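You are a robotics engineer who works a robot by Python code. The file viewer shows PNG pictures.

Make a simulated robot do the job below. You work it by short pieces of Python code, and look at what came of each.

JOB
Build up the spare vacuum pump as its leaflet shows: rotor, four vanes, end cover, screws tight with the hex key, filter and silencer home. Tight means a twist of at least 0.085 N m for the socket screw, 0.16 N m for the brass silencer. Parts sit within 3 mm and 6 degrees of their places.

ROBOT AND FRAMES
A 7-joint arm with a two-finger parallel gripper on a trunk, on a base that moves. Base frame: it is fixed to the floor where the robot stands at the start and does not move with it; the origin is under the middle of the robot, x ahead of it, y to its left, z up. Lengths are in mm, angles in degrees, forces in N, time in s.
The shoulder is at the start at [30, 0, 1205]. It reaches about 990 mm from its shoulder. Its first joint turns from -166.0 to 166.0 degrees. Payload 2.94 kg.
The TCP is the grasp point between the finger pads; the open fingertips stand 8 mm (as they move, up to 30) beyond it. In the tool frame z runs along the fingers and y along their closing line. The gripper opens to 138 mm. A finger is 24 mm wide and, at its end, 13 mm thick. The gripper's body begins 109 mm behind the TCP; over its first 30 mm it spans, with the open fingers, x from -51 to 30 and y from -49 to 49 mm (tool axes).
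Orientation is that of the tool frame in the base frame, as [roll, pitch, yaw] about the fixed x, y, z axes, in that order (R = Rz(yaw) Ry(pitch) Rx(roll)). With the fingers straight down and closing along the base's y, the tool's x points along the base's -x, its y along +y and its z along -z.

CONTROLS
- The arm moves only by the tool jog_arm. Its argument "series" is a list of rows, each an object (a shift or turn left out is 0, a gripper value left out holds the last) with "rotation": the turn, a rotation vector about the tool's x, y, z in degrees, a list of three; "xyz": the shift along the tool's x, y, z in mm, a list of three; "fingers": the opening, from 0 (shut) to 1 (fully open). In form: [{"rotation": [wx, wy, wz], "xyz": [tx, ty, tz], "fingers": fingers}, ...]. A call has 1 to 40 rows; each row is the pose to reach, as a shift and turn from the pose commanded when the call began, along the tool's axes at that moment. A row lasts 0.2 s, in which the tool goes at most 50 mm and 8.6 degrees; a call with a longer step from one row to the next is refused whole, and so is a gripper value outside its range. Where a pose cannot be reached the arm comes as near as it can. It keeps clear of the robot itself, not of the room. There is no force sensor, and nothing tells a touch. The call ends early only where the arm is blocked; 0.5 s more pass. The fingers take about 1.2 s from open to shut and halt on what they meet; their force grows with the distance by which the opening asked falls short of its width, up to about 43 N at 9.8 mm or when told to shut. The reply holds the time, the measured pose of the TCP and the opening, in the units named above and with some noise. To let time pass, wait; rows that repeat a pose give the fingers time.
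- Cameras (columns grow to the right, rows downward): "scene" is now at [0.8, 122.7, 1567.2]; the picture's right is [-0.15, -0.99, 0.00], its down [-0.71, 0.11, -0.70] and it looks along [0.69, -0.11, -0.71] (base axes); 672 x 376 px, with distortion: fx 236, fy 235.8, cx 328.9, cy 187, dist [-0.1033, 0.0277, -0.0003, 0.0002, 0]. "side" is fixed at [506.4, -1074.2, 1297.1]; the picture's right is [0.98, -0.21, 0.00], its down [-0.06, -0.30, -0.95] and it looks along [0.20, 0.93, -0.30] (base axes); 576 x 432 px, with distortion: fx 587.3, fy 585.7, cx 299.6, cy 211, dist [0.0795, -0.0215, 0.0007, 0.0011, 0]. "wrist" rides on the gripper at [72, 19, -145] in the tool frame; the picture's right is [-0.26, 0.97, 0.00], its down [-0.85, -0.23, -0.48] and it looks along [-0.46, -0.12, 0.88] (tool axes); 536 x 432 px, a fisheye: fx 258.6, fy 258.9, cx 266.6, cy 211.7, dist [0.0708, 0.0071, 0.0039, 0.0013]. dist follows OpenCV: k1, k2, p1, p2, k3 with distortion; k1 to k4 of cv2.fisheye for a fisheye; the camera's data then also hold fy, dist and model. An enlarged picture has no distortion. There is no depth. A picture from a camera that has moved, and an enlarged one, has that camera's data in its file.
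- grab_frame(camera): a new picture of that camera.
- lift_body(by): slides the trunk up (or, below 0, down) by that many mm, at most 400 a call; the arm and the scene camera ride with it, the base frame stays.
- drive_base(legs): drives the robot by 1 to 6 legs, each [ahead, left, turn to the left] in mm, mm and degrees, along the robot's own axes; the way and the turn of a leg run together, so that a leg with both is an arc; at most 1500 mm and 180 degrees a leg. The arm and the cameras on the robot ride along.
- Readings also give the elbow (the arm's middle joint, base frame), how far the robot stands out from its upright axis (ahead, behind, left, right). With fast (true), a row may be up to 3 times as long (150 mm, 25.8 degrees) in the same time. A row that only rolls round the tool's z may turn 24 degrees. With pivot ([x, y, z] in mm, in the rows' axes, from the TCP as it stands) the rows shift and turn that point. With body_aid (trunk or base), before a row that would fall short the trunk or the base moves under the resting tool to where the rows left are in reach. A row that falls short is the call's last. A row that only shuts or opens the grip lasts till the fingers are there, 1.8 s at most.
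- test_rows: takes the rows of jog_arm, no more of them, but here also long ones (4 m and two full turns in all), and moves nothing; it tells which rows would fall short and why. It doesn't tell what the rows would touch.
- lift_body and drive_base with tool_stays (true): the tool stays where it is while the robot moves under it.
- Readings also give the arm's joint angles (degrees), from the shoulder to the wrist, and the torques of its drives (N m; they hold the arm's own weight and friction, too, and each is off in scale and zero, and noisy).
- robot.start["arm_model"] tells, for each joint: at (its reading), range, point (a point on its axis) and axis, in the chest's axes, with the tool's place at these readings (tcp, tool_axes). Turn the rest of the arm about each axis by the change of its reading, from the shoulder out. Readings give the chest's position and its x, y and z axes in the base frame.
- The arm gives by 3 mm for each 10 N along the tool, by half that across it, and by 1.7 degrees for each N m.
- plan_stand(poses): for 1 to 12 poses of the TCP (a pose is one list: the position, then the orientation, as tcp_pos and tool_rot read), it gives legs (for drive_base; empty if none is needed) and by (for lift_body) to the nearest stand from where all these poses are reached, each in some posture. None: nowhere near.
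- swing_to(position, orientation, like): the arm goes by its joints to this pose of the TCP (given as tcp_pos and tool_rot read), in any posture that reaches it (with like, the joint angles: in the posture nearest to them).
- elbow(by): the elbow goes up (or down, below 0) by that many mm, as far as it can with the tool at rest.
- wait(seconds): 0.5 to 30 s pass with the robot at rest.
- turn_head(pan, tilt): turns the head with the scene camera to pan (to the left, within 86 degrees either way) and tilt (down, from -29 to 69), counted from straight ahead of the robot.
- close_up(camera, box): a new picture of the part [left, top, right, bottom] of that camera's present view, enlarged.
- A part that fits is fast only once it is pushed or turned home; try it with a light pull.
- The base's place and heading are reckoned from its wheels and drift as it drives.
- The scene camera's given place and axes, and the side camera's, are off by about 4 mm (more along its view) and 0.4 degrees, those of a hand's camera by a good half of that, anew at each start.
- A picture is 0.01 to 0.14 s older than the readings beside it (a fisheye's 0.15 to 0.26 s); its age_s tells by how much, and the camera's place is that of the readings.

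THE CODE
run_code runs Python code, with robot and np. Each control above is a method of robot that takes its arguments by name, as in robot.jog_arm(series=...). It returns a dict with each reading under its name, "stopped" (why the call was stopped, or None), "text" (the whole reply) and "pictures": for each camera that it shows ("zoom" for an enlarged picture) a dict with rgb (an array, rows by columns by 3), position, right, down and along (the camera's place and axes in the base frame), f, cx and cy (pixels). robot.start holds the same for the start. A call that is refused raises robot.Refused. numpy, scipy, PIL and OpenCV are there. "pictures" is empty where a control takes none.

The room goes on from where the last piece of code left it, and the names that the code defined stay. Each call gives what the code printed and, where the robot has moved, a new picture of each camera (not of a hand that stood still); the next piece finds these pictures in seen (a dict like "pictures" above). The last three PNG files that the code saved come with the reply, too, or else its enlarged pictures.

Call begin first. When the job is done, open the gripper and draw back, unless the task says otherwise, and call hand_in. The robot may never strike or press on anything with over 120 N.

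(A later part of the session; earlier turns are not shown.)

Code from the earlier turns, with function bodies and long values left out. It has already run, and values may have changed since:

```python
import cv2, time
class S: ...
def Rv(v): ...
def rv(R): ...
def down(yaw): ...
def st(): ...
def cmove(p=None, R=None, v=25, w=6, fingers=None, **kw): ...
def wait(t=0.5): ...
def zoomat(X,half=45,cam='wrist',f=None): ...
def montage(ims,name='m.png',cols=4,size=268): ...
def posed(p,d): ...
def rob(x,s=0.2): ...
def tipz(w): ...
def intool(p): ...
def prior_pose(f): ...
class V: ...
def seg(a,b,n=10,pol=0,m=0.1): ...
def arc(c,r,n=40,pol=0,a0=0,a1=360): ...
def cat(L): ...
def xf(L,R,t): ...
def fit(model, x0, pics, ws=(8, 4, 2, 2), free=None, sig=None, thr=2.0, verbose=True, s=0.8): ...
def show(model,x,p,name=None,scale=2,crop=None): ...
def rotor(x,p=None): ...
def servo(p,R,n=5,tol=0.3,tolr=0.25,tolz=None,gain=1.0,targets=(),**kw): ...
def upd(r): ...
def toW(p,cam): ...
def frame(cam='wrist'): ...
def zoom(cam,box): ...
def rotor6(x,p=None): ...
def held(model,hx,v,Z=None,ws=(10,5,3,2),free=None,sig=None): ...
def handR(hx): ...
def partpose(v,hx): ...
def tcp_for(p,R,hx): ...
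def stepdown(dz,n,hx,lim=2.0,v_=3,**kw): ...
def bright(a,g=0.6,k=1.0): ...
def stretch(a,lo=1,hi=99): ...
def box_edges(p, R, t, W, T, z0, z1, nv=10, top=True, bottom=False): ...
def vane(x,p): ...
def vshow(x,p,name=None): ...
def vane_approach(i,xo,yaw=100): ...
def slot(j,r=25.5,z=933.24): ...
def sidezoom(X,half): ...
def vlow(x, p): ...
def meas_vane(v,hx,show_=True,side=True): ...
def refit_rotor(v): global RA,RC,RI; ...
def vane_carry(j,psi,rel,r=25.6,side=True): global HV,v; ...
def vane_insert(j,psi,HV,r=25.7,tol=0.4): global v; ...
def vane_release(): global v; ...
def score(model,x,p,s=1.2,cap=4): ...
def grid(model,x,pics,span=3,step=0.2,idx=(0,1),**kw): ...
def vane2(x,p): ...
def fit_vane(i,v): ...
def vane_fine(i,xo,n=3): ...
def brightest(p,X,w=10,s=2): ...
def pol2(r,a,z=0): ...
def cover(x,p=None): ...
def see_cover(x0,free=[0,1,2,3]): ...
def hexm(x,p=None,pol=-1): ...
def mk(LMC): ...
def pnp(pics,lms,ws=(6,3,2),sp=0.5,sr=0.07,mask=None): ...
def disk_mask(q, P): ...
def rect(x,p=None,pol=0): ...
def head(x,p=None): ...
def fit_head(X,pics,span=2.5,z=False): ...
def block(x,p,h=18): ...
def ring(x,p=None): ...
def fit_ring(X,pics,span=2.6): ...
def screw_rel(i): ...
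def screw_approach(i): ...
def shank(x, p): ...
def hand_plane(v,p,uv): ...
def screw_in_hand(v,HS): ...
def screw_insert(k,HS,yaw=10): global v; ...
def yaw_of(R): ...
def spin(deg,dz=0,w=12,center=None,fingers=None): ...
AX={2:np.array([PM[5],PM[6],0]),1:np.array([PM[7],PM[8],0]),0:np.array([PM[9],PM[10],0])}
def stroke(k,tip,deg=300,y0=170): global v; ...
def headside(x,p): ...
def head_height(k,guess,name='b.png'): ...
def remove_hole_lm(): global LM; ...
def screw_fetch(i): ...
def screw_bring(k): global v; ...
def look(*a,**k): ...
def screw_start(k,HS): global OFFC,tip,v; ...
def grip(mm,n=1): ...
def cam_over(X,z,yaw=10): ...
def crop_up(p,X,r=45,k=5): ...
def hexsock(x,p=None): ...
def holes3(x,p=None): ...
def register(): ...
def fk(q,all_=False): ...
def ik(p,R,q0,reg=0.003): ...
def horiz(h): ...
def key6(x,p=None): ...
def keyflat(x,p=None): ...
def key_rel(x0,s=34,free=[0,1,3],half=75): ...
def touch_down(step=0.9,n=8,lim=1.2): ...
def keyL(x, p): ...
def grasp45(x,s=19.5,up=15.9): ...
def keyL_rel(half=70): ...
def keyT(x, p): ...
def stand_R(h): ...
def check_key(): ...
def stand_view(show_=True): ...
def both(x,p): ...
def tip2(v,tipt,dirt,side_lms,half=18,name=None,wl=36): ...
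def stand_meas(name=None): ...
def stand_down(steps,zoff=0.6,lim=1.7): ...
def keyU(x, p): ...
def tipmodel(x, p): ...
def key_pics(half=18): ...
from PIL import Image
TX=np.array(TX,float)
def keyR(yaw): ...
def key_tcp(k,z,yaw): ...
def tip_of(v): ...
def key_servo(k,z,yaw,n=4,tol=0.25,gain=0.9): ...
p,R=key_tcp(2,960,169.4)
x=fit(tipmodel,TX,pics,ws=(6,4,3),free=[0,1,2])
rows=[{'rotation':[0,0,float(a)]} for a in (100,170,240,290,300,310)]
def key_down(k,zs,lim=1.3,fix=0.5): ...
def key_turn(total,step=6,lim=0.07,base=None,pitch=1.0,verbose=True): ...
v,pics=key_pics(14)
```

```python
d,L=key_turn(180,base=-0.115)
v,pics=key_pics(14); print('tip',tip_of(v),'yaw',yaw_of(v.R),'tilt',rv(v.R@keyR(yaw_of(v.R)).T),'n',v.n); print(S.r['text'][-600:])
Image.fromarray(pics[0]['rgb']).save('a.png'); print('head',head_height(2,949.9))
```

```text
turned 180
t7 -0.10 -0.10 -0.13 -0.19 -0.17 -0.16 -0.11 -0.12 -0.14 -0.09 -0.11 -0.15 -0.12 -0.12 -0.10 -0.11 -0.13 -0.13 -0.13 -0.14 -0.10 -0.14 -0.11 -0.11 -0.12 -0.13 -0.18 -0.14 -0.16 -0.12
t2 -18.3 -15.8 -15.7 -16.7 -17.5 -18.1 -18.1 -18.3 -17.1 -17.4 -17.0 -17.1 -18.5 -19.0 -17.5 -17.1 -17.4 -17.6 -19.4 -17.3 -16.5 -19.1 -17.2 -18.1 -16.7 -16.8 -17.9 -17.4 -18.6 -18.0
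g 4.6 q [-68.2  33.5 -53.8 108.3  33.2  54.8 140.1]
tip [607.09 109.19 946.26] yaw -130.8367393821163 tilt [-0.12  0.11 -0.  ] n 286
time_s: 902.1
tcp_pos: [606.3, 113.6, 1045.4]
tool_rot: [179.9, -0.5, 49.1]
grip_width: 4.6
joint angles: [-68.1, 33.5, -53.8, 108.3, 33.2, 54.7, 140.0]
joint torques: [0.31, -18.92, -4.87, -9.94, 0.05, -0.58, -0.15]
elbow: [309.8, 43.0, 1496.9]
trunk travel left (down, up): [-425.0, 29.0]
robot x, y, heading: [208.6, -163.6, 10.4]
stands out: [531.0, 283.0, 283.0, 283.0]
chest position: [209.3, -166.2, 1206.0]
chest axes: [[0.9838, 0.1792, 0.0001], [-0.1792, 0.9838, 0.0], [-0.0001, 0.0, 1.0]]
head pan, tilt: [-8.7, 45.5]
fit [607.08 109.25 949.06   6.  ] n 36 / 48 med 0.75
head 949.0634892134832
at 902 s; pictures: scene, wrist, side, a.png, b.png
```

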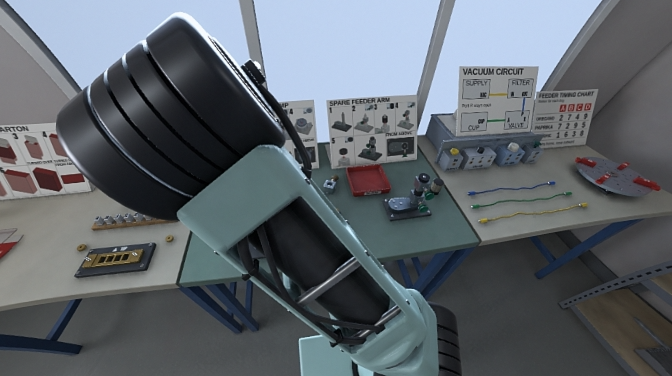

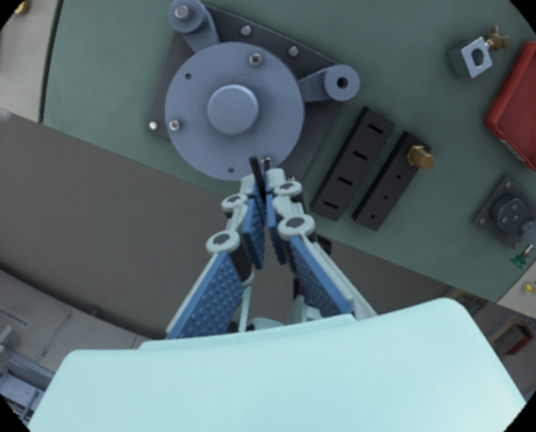

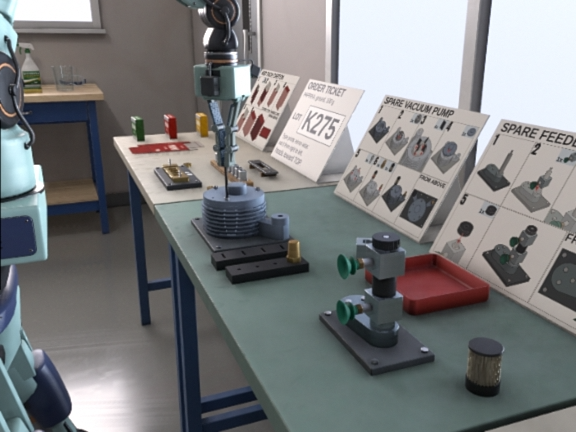

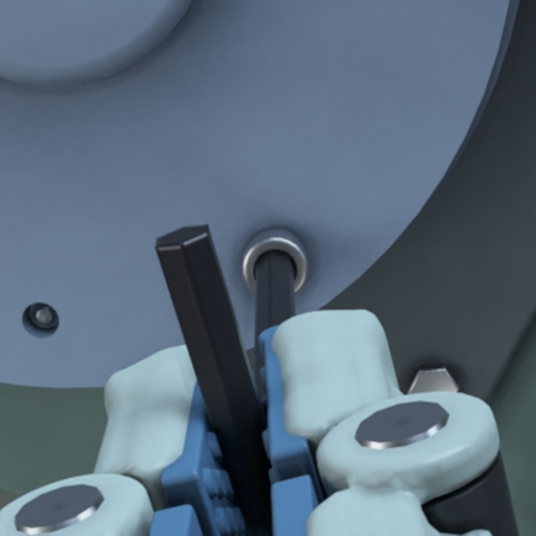

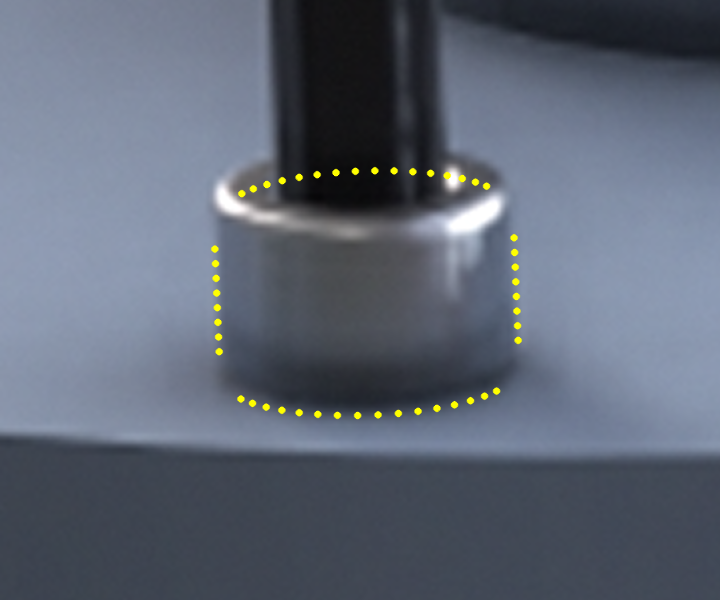

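```python
def key_up(h=14):
    cmove(S.cp+[0,0,5],v=3); cmove(S.cp+[0,0,h-5],v=10)
def sock_meas(k,z,ang,v=None,name=None):
    v=v or look([(AX[k]+[0,0,z],14)],quiet=True)
    best=None
    x=fit(hexsock,[*AX[k][:2],z-0.4,ang,2.98],[v.Z[0]],ws=(6,4,3),free=[0,1,3],thr=1.0)
    if name: show(hexsock,x,v.Z[0],name)
    return x
key_up(26)
c=S.cp+S.cR@TX[:3]
spin(302,w=8,center=c); st()
x=sock_meas(2,949.75,52,name='a.png')
```

```text
p [ 607.7   110.74 1070.8 ] tilt/yaw [ -1.32   0.4  170.96] g 4.6 q [ -21.2   20.8    6.8  107.    -4.    52.  -130.9] | p-cmd [0.07 0.53 1.44] rot-cmd [-0.04 -0.12 -0.09] stopped None
fit [606.8  109.28 949.35  53.59   2.98] n 30 / 36 med 0.25
at 913 s; pictures: scene, wrist, side, a.png
```

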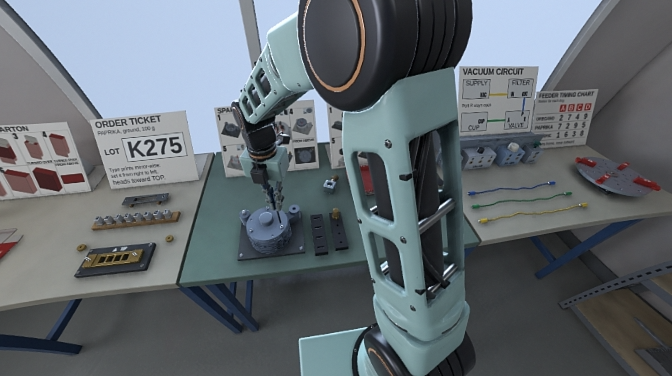

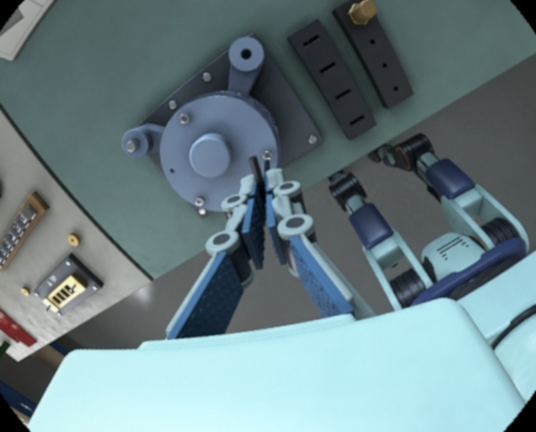

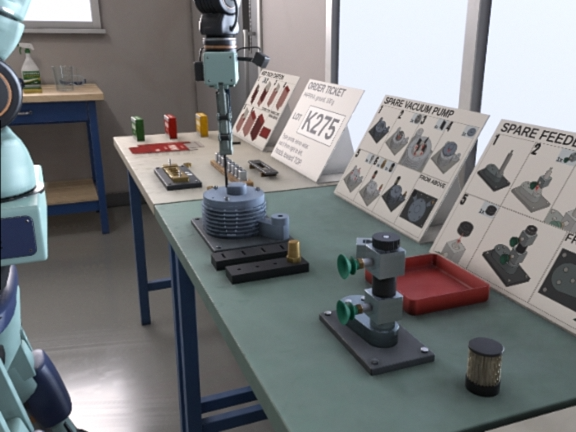

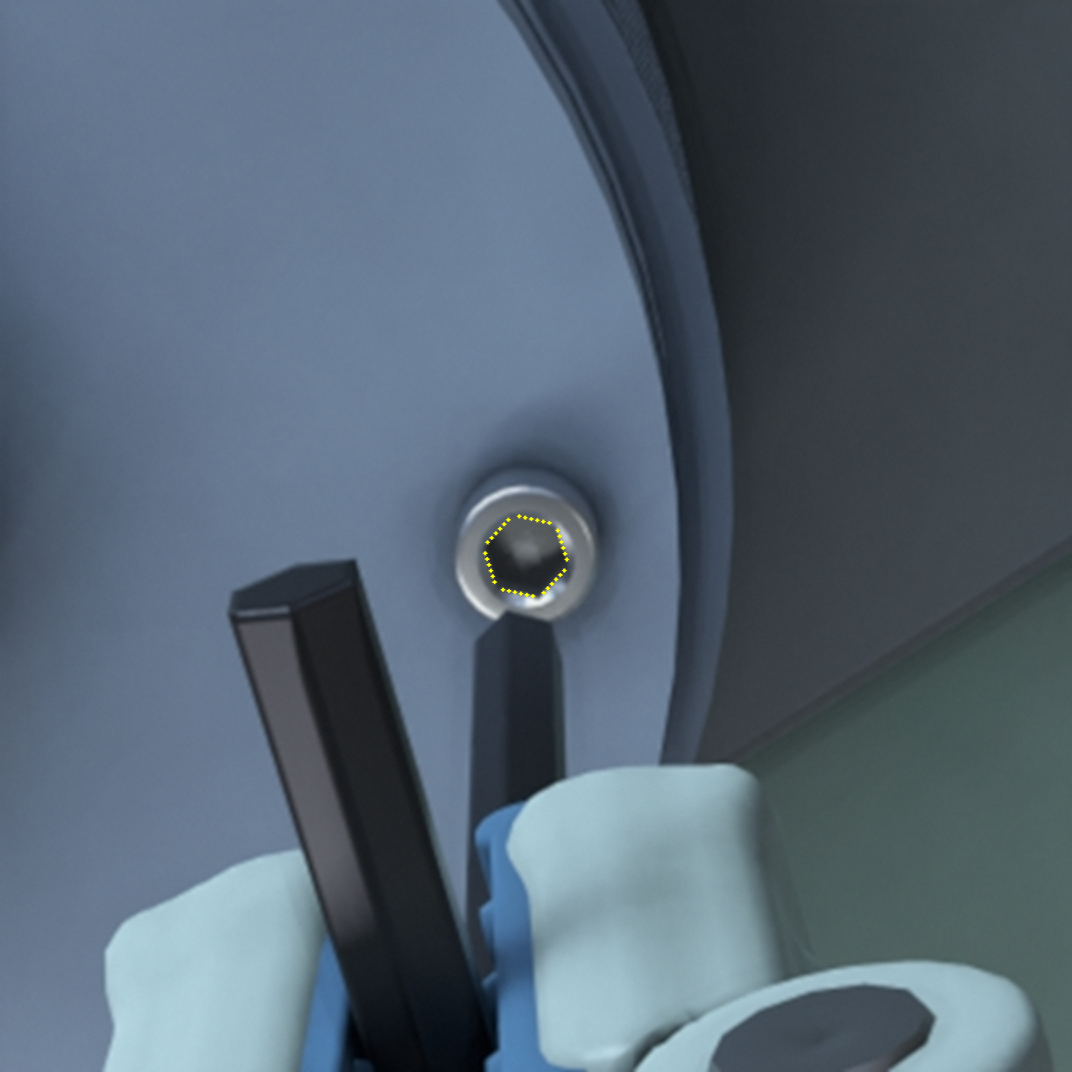

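```python
z=zoom('side',[325,85,495,250]); Image.fromarray(cv2.resize(z['rgb'],None,fx=2,fy=2,interpolation=cv2.INTER_CUBIC)).save('a.png')
z=zoom('side',[335,150,445,240]); Image.fromarray(cv2.resize(z['rgb'],None,fx=2,fy=2,interpolation=cv2.INTER_CUBIC)).save('b.png')
v,pics=key_pics(18)
x=fit(tipmodel,TX,pics,ws=(6,4,3))
```

```text
fit [-2.85  0.02 99.52  0.03 -0.21] n 95 / 116 med 0.17
at 913 s; pictures: scene, wrist, side, a.png, b.png
```

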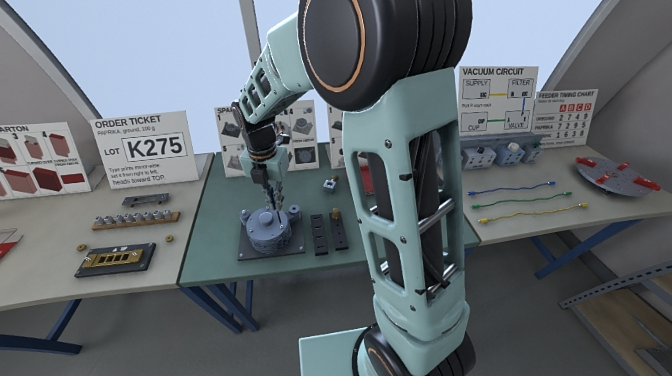

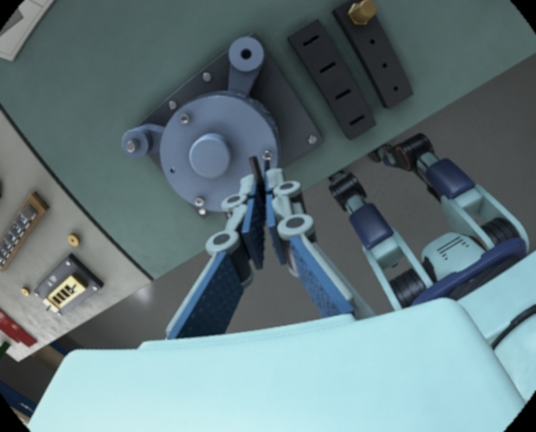

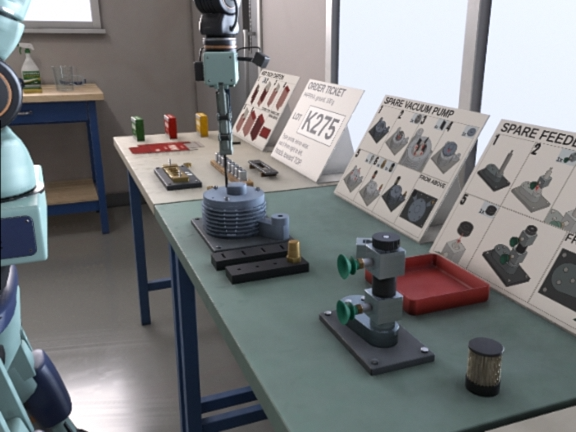

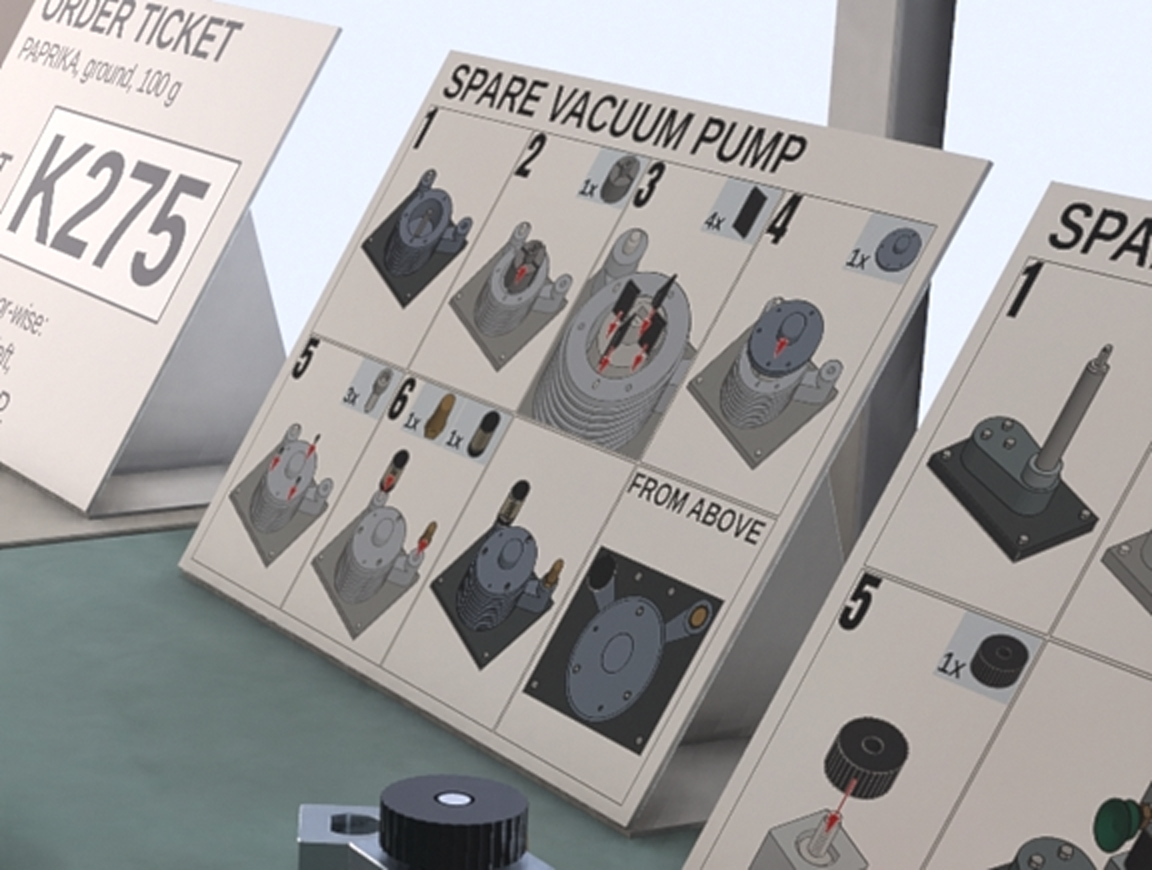

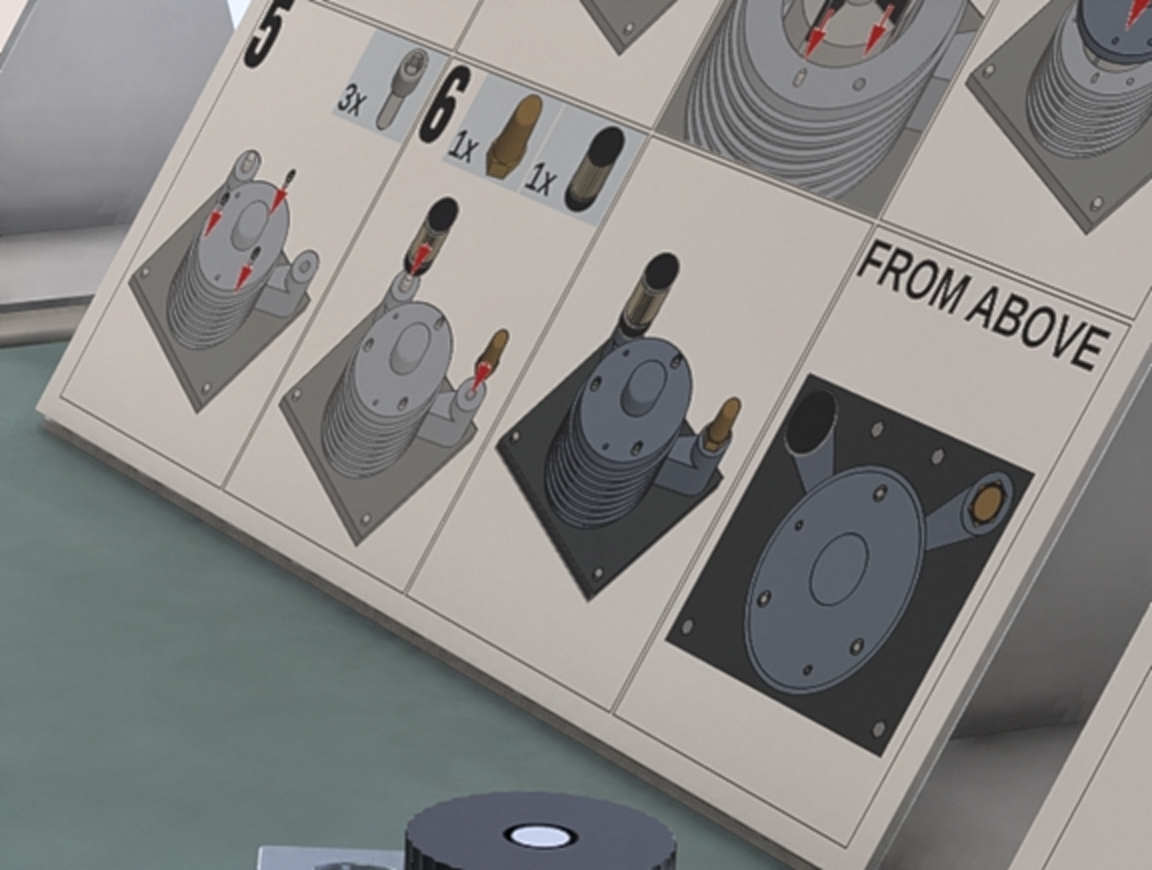

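```python
TX=np.array([-2.9,0.02,99.5,0.07,-0.35]); TK=TX[:3].copy()
def key_down(k,top,lim=1.3):
    wait(0.5); t0=S.tq.copy()
    v=look(quiet=True); t=tip_of(v); e0=t[2]-(S.cp+S.cR@TX[:3])[2]
    for z in top+np.array([1.0,-0.3,-1.5,-2.6,-3.6,-4.4]):
        tc=S.cp+S.cR@TX[:3]; d=np.array([0,0,z-e0-tc[2]])
        if t[2]>top+0.3: d[:2]=0.4*(AX[k]-t)[:2]
        if not cmove(S.cp+d,v=2): return None
        v=look(quiet=True); t=tip_of(v); lag=t[2]-z
        print('z %.1f'%z,'tip',t,'off',(t-AX[k])[:2],'lag %.2f'%lag,'dtq',(S.tq-t0)[[1,3,5]],'t7',S.tq[6])
        if lag>lim+0.6 or (lag>lim and (S.tq-t0)[1]>0.9): break
    return v
def key_over(k,top,yaw):
    p,R=key_tcp(k,top+7,yaw); cmove(p-[0.8,-0.95,1.1],R,v=10)
    return key_servo(k,top+3,yaw,n=5,tol=0.4,gain=0.8)
key_over(2,949.75,173.5)
v=key_down(2,949.75)
v,pics=key_pics(14)
Image.fromarray(pics[0]['rgb']).save('a.png'); Image.fromarray(pics[1]['rgb']).save('b.png')
```

```text
ks 0 e [-1.12 -0.21 -4.97] er [0.33 0.2  0.11] n 266
 ks 1 e [-0.16  0.12 -2.02] er [-0.16  0.16 -0.36] n 264
 ks 2 e [0.57 0.1  1.14] er [-0.17 -0.31  0.12] n 259
 ks 3 e [-0.23  0.78  0.09] er [0.32 0.21 0.08] n 263
 ks 4 e [ 0.57 -0.95  0.21] er [-0.2  -0.33  0.13] n 260
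 ks 5 e [-0.24 -0.    0.13] er [-0.19  0.18 -0.38] n 264
z 950.8 tip [607.2  109.29 951.42] off [0.23 0.04] lag 0.67 dtq [-0.22 -0.14  0.  ] t7 -0.15
z 949.5 tip [607.27 109.32 949.86] off [0.3  0.07] lag 0.41 dtq [-0.22 -0.06  0.  ] t7 -0.13
z 948.2 tip [606.95 109.29 948.29] off [-0.03  0.04] lag 0.04 dtq [-0.01 -0.01  0.  ] t7 -0.14
z 947.1 tip [606.98 109.29 947.22] off [0.01 0.04] lag 0.07 dtq [-0.4  -0.01  0.01] t7 -0.15
z 946.1 tip [607.05 109.27 946.21] off [0.08 0.02] lag 0.06 dtq [-0.04  0.07  0.  ] t7 -0.13
z 945.4 tip [607.05 109.28 946.21] off [0.07 0.03] lag 0.86 dtq [-0.04  0.01  0.01] t7 -0.14
at 927 s; pictures: scene, wrist, side, a.png, b.png
```

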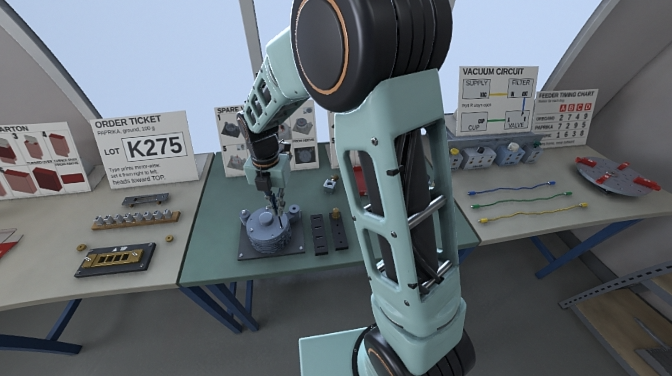

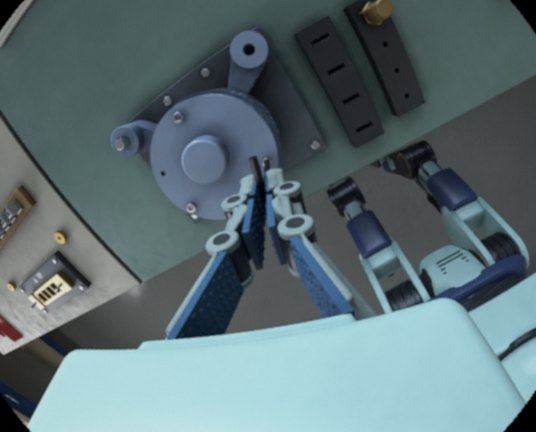

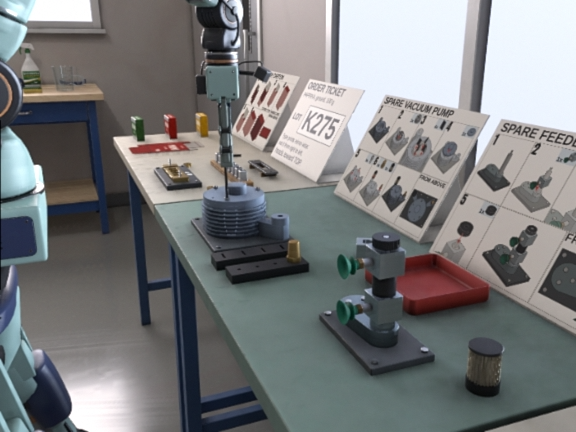

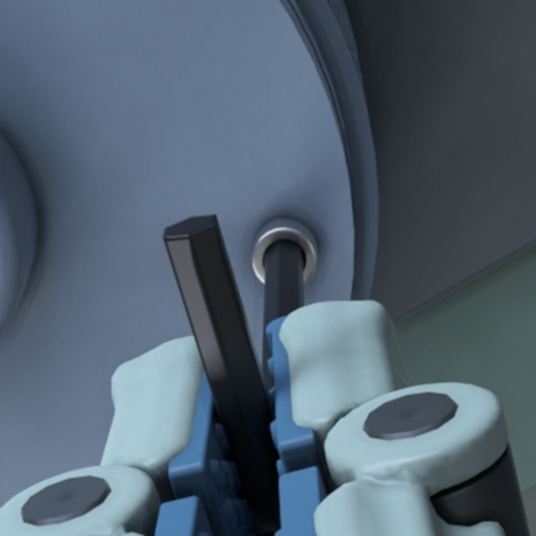

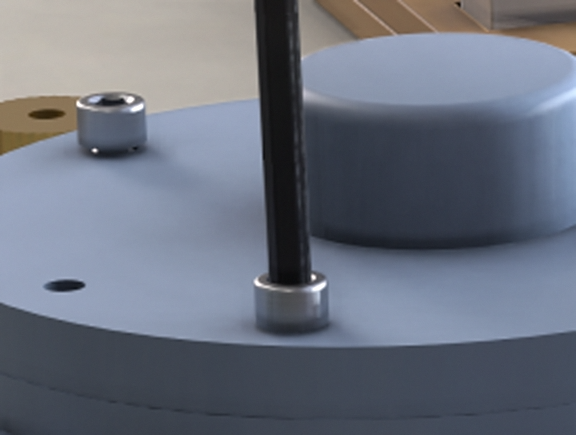

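```python
cmove(S.cp+[0,0,-0.4],v=1)
d,L=key_turn(200,step=4,base=-0.125,lim=0.07)
v,pics=key_pics(14); print('tip',tip_of(v),'yaw',yaw_of(v.R),'cmd yaw',yaw_of(S.cR),'tilt',rv(v.R@keyR(yaw_of(v.R)).T),'n',v.n)
Image.fromarray(pics[0]['rgb']).save('a.png'); Image.fromarray(pics[1]['rgb']).save('b.png')
```

```text
torque up [np.float64(-0.01), -0.05, -0.1] base -0.125
turned 176
t7 -0.16 -0.12 -0.14 -0.11 -0.11 -0.20 -0.14 -0.13 -0.11 -0.14 -0.12 -0.13 -0.17 -0.12 -0.16 -0.15 -0.14 -0.14 -0.13 -0.10 -0.10 -0.10 -0.10 -0.12 -0.17 -0.17 -0.15 -0.15 -0.16 -0.12 -0.09 -0.15 -0.15 -0.17 -0.12 -0.10 -0.08 -0.14 -0.09 -0.13 -0.09 -0.07 -0.03 -0.01
t2 -18.1 -20.6 -19.9 -20.0 -17.9 -19.0 -18.9 -19.5 -19.4 -19.3 -19.0 -18.3 -18.7 -19.2 -19.1 -20.5 -19.4 -17.8 -17.3 -17.2 -17.2 -17.3 -17.7 -17.1 -17.7 -18.6 -19.4 -19.1 -18.9 -19.6 -17.1 -18.6 -18.3 -16.9 -17.5 -18.3 -16.9 -16.6 -16.8 -17.8 -18.6 -19.2 -19.8 -18.6
g 4.6 q [-51.5  25.8 -30.7 108.4  17.   50.6  24.8]
tip [606.32 109.67 945.73] yaw -2.23351104827891 cmd yaw -2.429394419919884 tilt [-0.16  0.04  0.  ] n 231
at 956 s; pictures: scene, wrist, side, a.png, b.png
```

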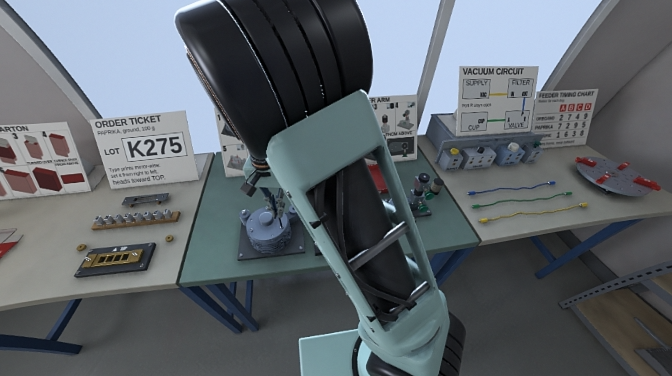

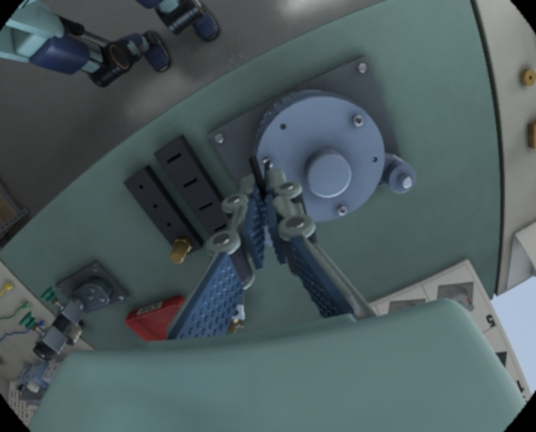

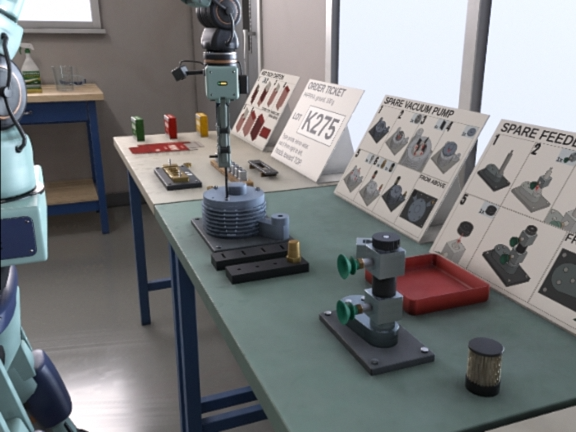

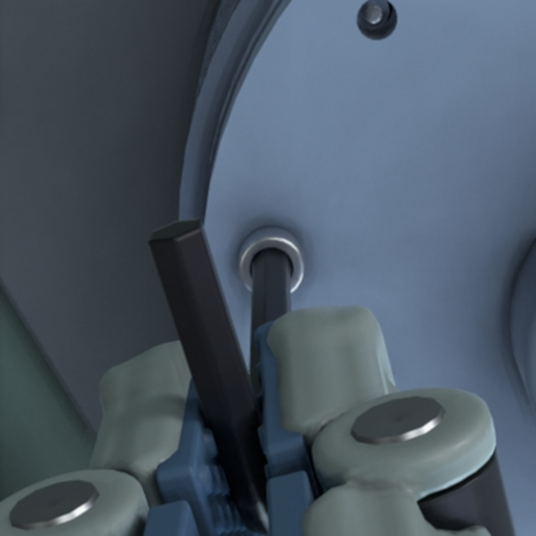

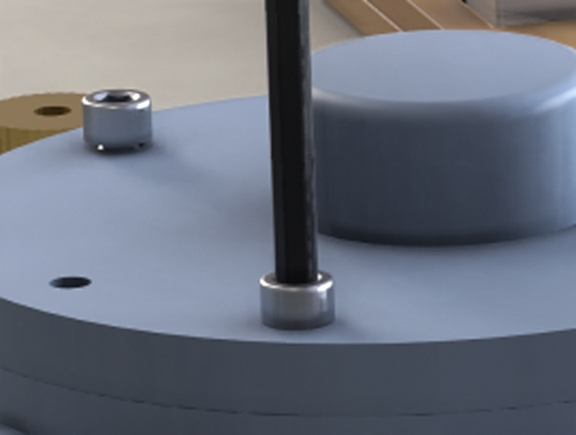

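```python
def t7(n=6):
    return np.array([wait(0.5)['joint torques'][6] for _ in range(n)])
def key_tight(n,step=3,goal=0.17,base=-0.13):
    for i in range(n):
        c=S.cp+S.cR@TX[:3]
        if not spin(-step,dz=-step/360,w=8,center=c): break
        a=S.tq[6]; t=t7(5); print('yaw %.1f'%yaw_of(S.cR),'first %.2f'%a,t,'mean-base %.3f'%(t.mean()-base),'g',S.g)
        if t.mean()-base>goal: return True
    return False
print(t7(6))
key_tight(6)
v,pics=key_pics(14); print('tip',tip_of(v),'yaw',yaw_of(v.R),'cmd yaw',yaw_of(S.cR),'tilt',rv(v.R@keyR(yaw_of(v.R)).T),'n',v.n)
Image.fromarray(pics[0]['rgb']).save('a.png'); Image.fromarray(pics[1]['rgb']).save('b.png')
```

```text
[-0.09 -0.12 -0.12 -0.1  -0.12 -0.13]
yaw -5.4 first -0.04 [-0.06 -0.11 -0.09 -0.12 -0.11] mean-base 0.032 g 4.6
yaw -8.4 first -0.05 [-0.06 -0.07 -0.09 -0.11 -0.1 ] mean-base 0.044 g 4.6
yaw -11.4 first -0.06 [-0.04 -0.08 -0.09 -0.1  -0.09] mean-base 0.050 g 4.8
yaw -14.4 first -0.02 [-0.04 -0.06 -0.07 -0.06 -0.07] mean-base 0.070 g 5.3
yaw -17.4 first -0.01 [-0.07 -0.07 -0.12 -0.1  -0.09] mean-base 0.040 g 5.3
yaw -20.4 first 0.00 [-0.04 -0.04 -0.09 -0.08 -0.09] mean-base 0.062 g 5.3
tip [606.32 109.98 945.74] yaw -20.059015101870123 cmd yaw -20.429325696221962 tilt [-0.05 -0.25 -0.  ] n 215
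at 978 s; pictures: scene, wrist, side, a.png, b.png
```

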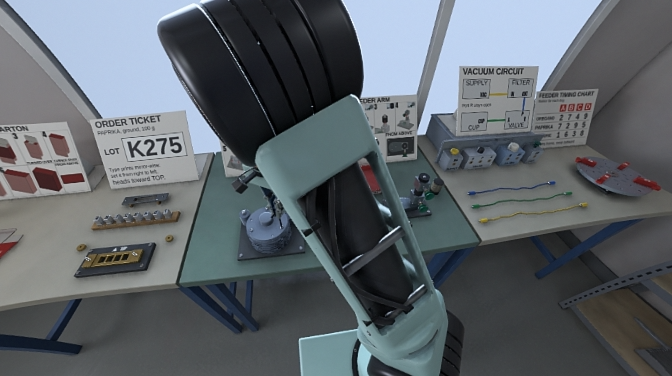

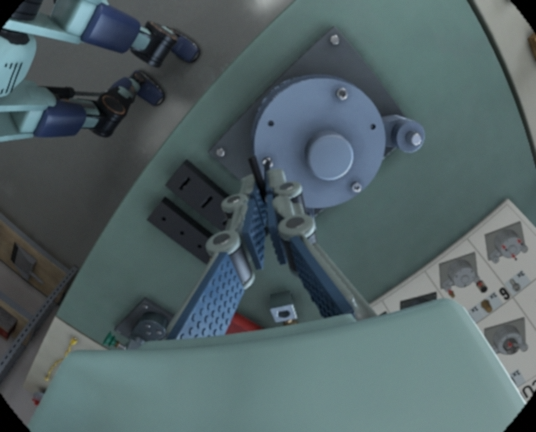

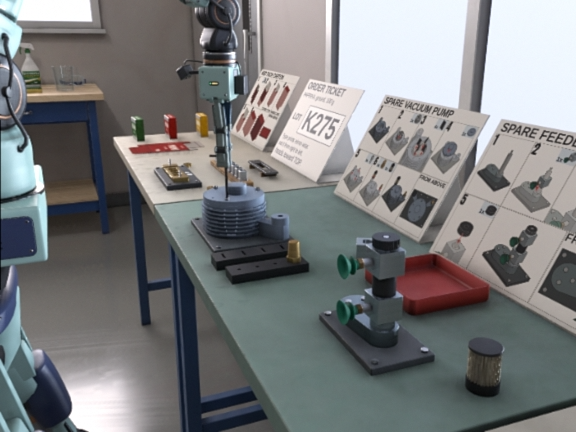

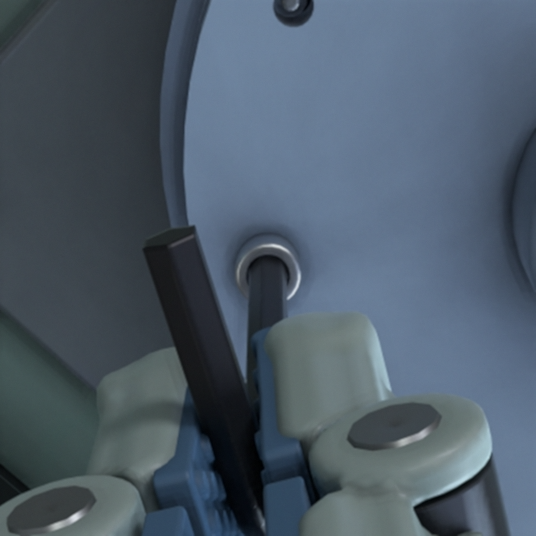

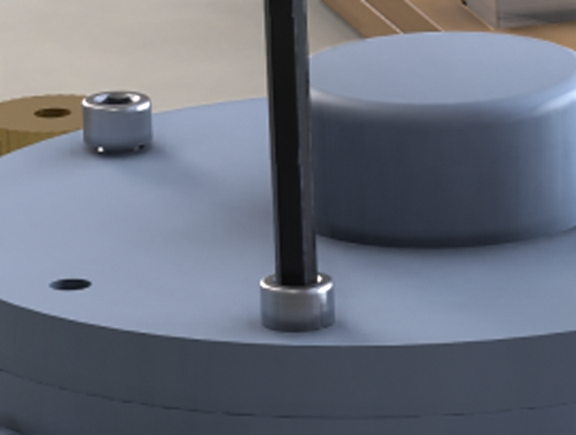

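```python
def arm_pic():
    return zoomat(S.p+S.R@np.array([12,0,35.]),30)['rgb']
def key_tight(n,step=3,goal=0.2,base=-0.13,gmax=7.5):
    ims=[]
    for i in range(n):
        c=S.cp+S.cR@TX[:3]
        if not spin(-step,dz=-step/360,w=8,center=c): break
        a=S.tq[6]-base; g=S.g; t=t7(2)-base; print('yaw %.1f'%yaw_of(S.cR),'first %.2f'%a,t,'g',g,S.g,'t2',S.tq[1])
        ims.append(zoom('wrist',[225,120,305,200])['rgb'])
        if a>goal or S.g>gmax: break
    montage(ims,'a.png',cols=4,size=300)
key_tight(8,step=4)
```

```text
yaw -24.4 first 0.13 [0.09 0.08] g 5.3 5.3 t2 -16.7
yaw -28.4 first 0.17 [0.11 0.1 ] g 5.3 5.3 t2 -17.02
yaw -32.4 first 0.13 [0.13 0.08] g 5.3 5.3 t2 -16.46
yaw -36.4 first 0.17 [0.13 0.07] g 5.3 5.3 t2 -16.72
yaw -40.4 first 0.16 [0.17 0.1 ] g 5.3 5.3 t2 -16.7
yaw -44.4 first 0.18 [0.16 0.12] g 5.3 5.3 t2 -16.48
yaw -48.4 first 0.20 [0.19 0.15] g 5.3 5.3 t2 -16.61
yaw -52.4 first 0.22 [0.16 0.08] g 5.3 5.3 t2 -18.22
at 990 s; pictures: scene, wrist, side, a.png
```

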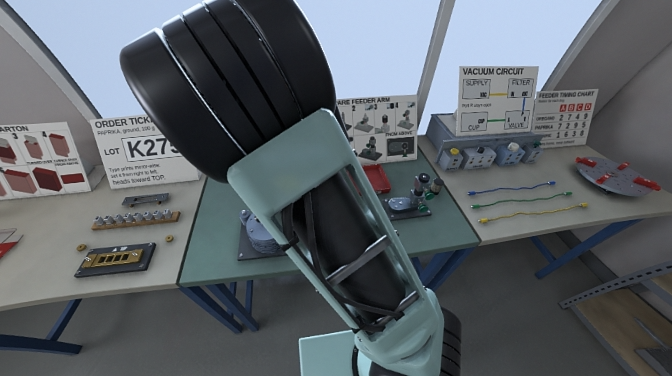

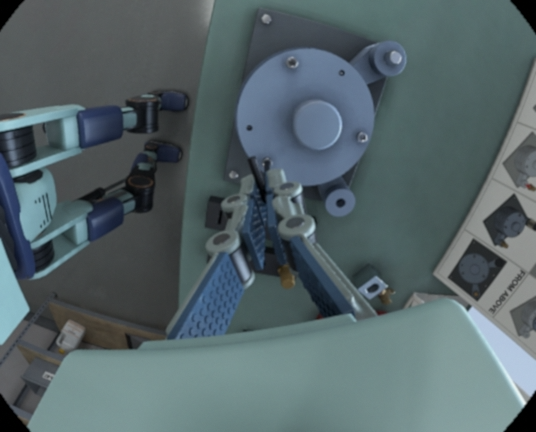

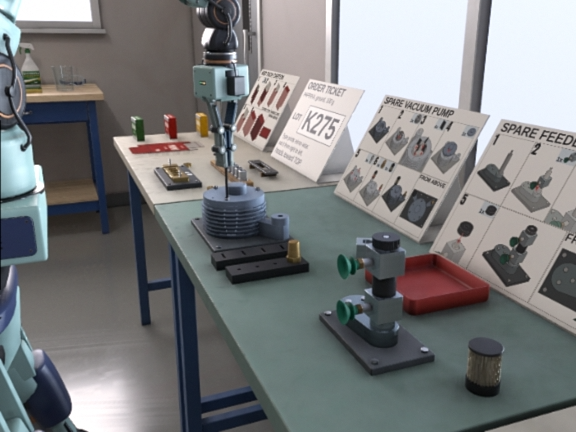

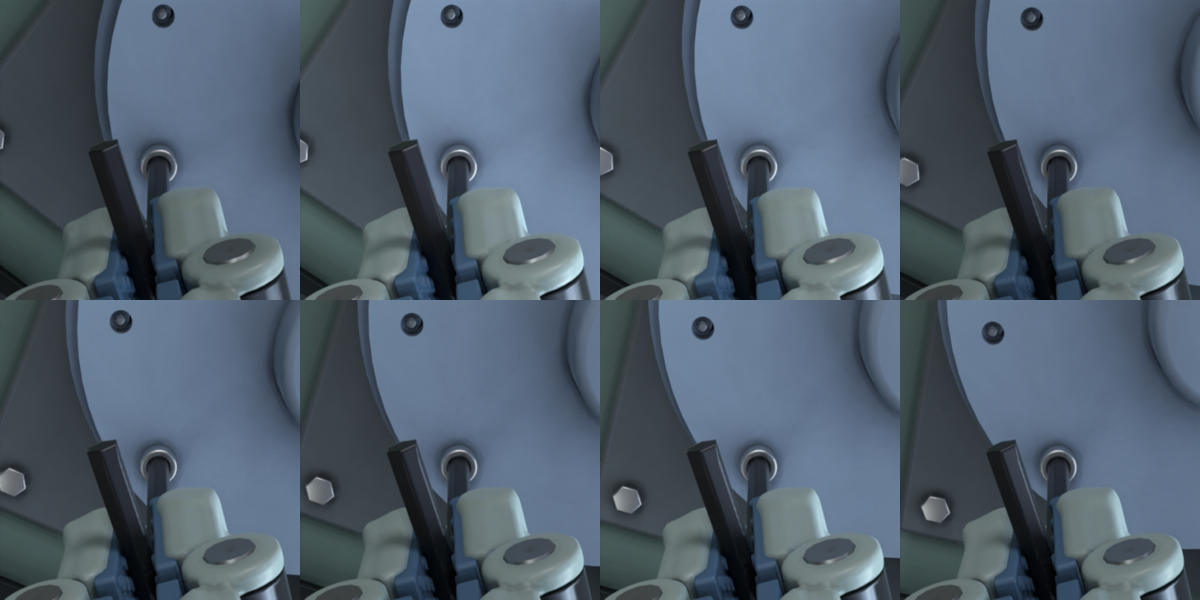

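```python
c=S.cp+S.cR@TX[:3]; spin(3,center=c); print('t7 after easing',t7(3),S.g)
key_up(28)
c=S.cp+S.cR@TX[:3]
spin((169.4-yaw_of(S.cR))%360,w=8,center=c); st()
x=sock_meas(2,949.2,13,name='a.png')
print('head',head_height(2,949.3))
v,pics=key_pics(18)
x=fit(tipmodel,TX,pics,ws=(6,4,3))
```

```text
t7 after easing [-0.1  -0.11 -0.13] 4.8
p [ 607.49  109.44 1074.  ] tilt/yaw [ -0.58   0.2  169.37] g 4.8 q [ -27.1   20.4   -0.6  106.9   -0.2   52.5 -132.7] | p-cmd [-0.4  -0.17  3.46] rot-cmd [-0.13  0.01 -0.03] stopped None
fit [606.71 109.43 948.8   17.17   2.98] n 31 / 36 med 0.28
fit [607.09 109.25 949.38   6.  ] n 47 / 48 med 0.82
head 949.3764952773897
fit [-3.39  0.04 99.6  -0.01 -0.48] n 90 / 116 med 0.22
at 1002 s; pictures: scene, wrist, side, a.png, b.png
```

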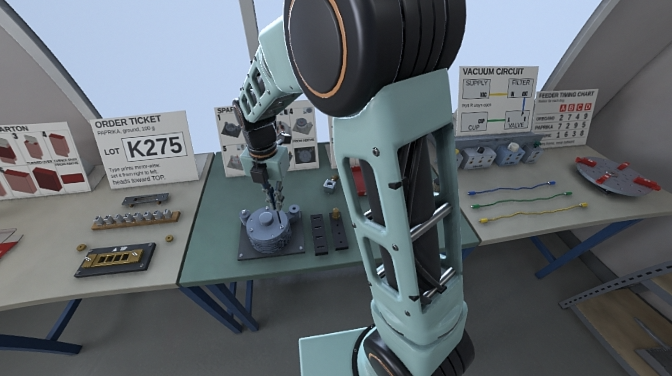

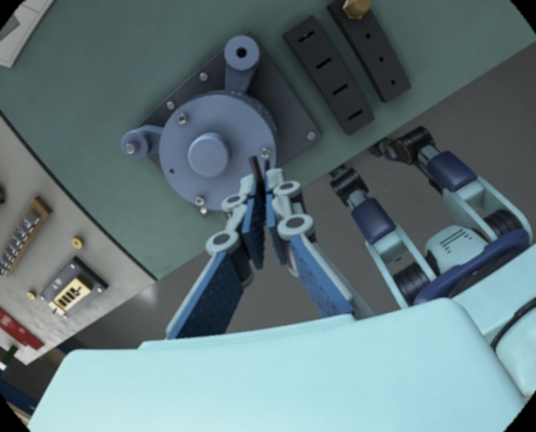

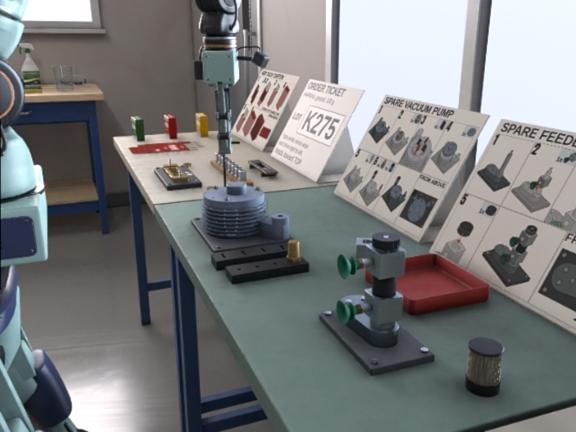

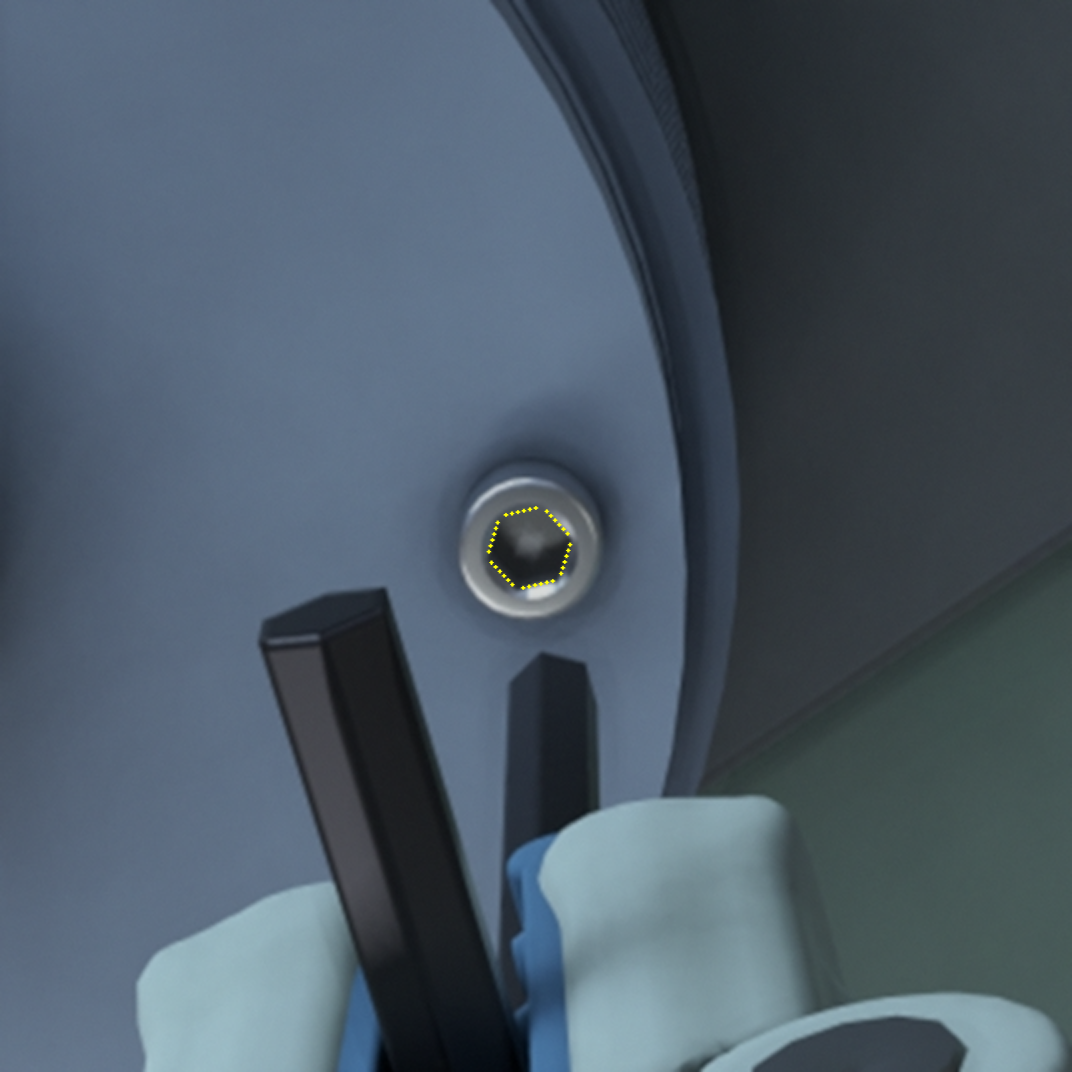

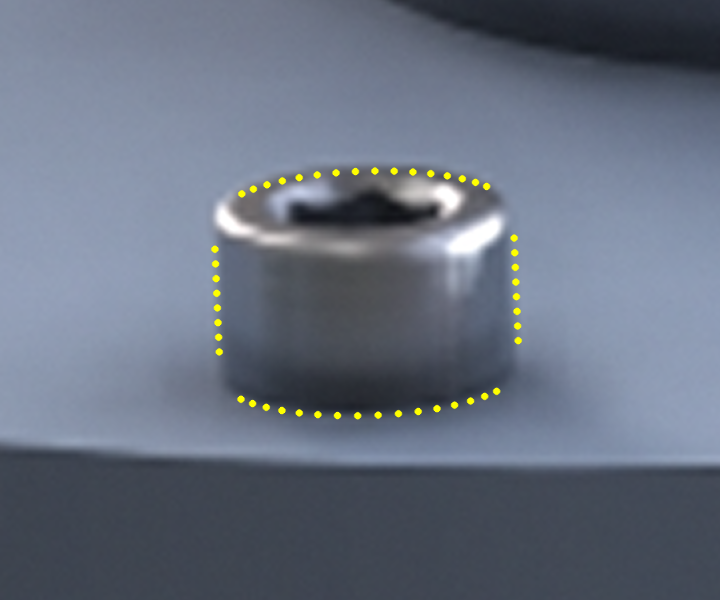

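```python
TX=np.array([-3.3,0.03,99.6,0.0,-0.45]); TK=TX[:3].copy()
p,R=key_tcp(1,978,169.4); cmove(p-[0.8,-0.95,1.1],R,v=20)
x=sock_meas(1,950.6,49.3,name='c.png')
key_over(1,950.6,120+x[3])
v=key_down(1,950.6)
v,pics=key_pics(14)
Image.fromarray(pics[0]['rgb']).save('a.png'); Image.fromarray(pics[1]['rgb']).save('b.png')
```

```text
fit [590.2  203.84 950.2   49.27   2.98] n 31 / 36 med 0.23
 ks 0 e [ 1.54 -1.12 -4.51] er [ 0.19  0.05 -0.1 ] n 260
 ks 1 e [-0.22  0.09 -0.54] er [ 0.16  0.06 -0.09] n 247
z 951.6 tip [590.71 203.71 951.96] off [ 0.32 -0.02] lag 0.36 dtq [0.07 0.05 0.01] t7 -0.13
z 950.3 tip [589.72 203.72 950.87] off [-0.66 -0.01] lag 0.57 dtq [ 0.14  0.1  -0.01] t7 -0.14
z 949.1 tip [589.76 203.68 949.77] off [-0.63 -0.05] lag 0.67 dtq [-0.02  0.12  0.  ] t7 -0.15
z 948.0 tip [590.75 203.67 948.71] off [ 0.37 -0.06] lag 0.71 dtq [-0.18  0.07 -0.06] t7 -0.11
z 947.0 tip [590.43 203.67 947.95] off [ 0.05 -0.06] lag 0.95 dtq [0.19 0.13 0.02] t7 -0.15
z 946.2 tip [590.45 203.67 947.96] off [ 0.06 -0.06] lag 1.76 dtq [-0.04  0.2   0.  ] t7 -0.15
at 1015 s; pictures: scene, wrist, side, c.png, a.png, b.png
```

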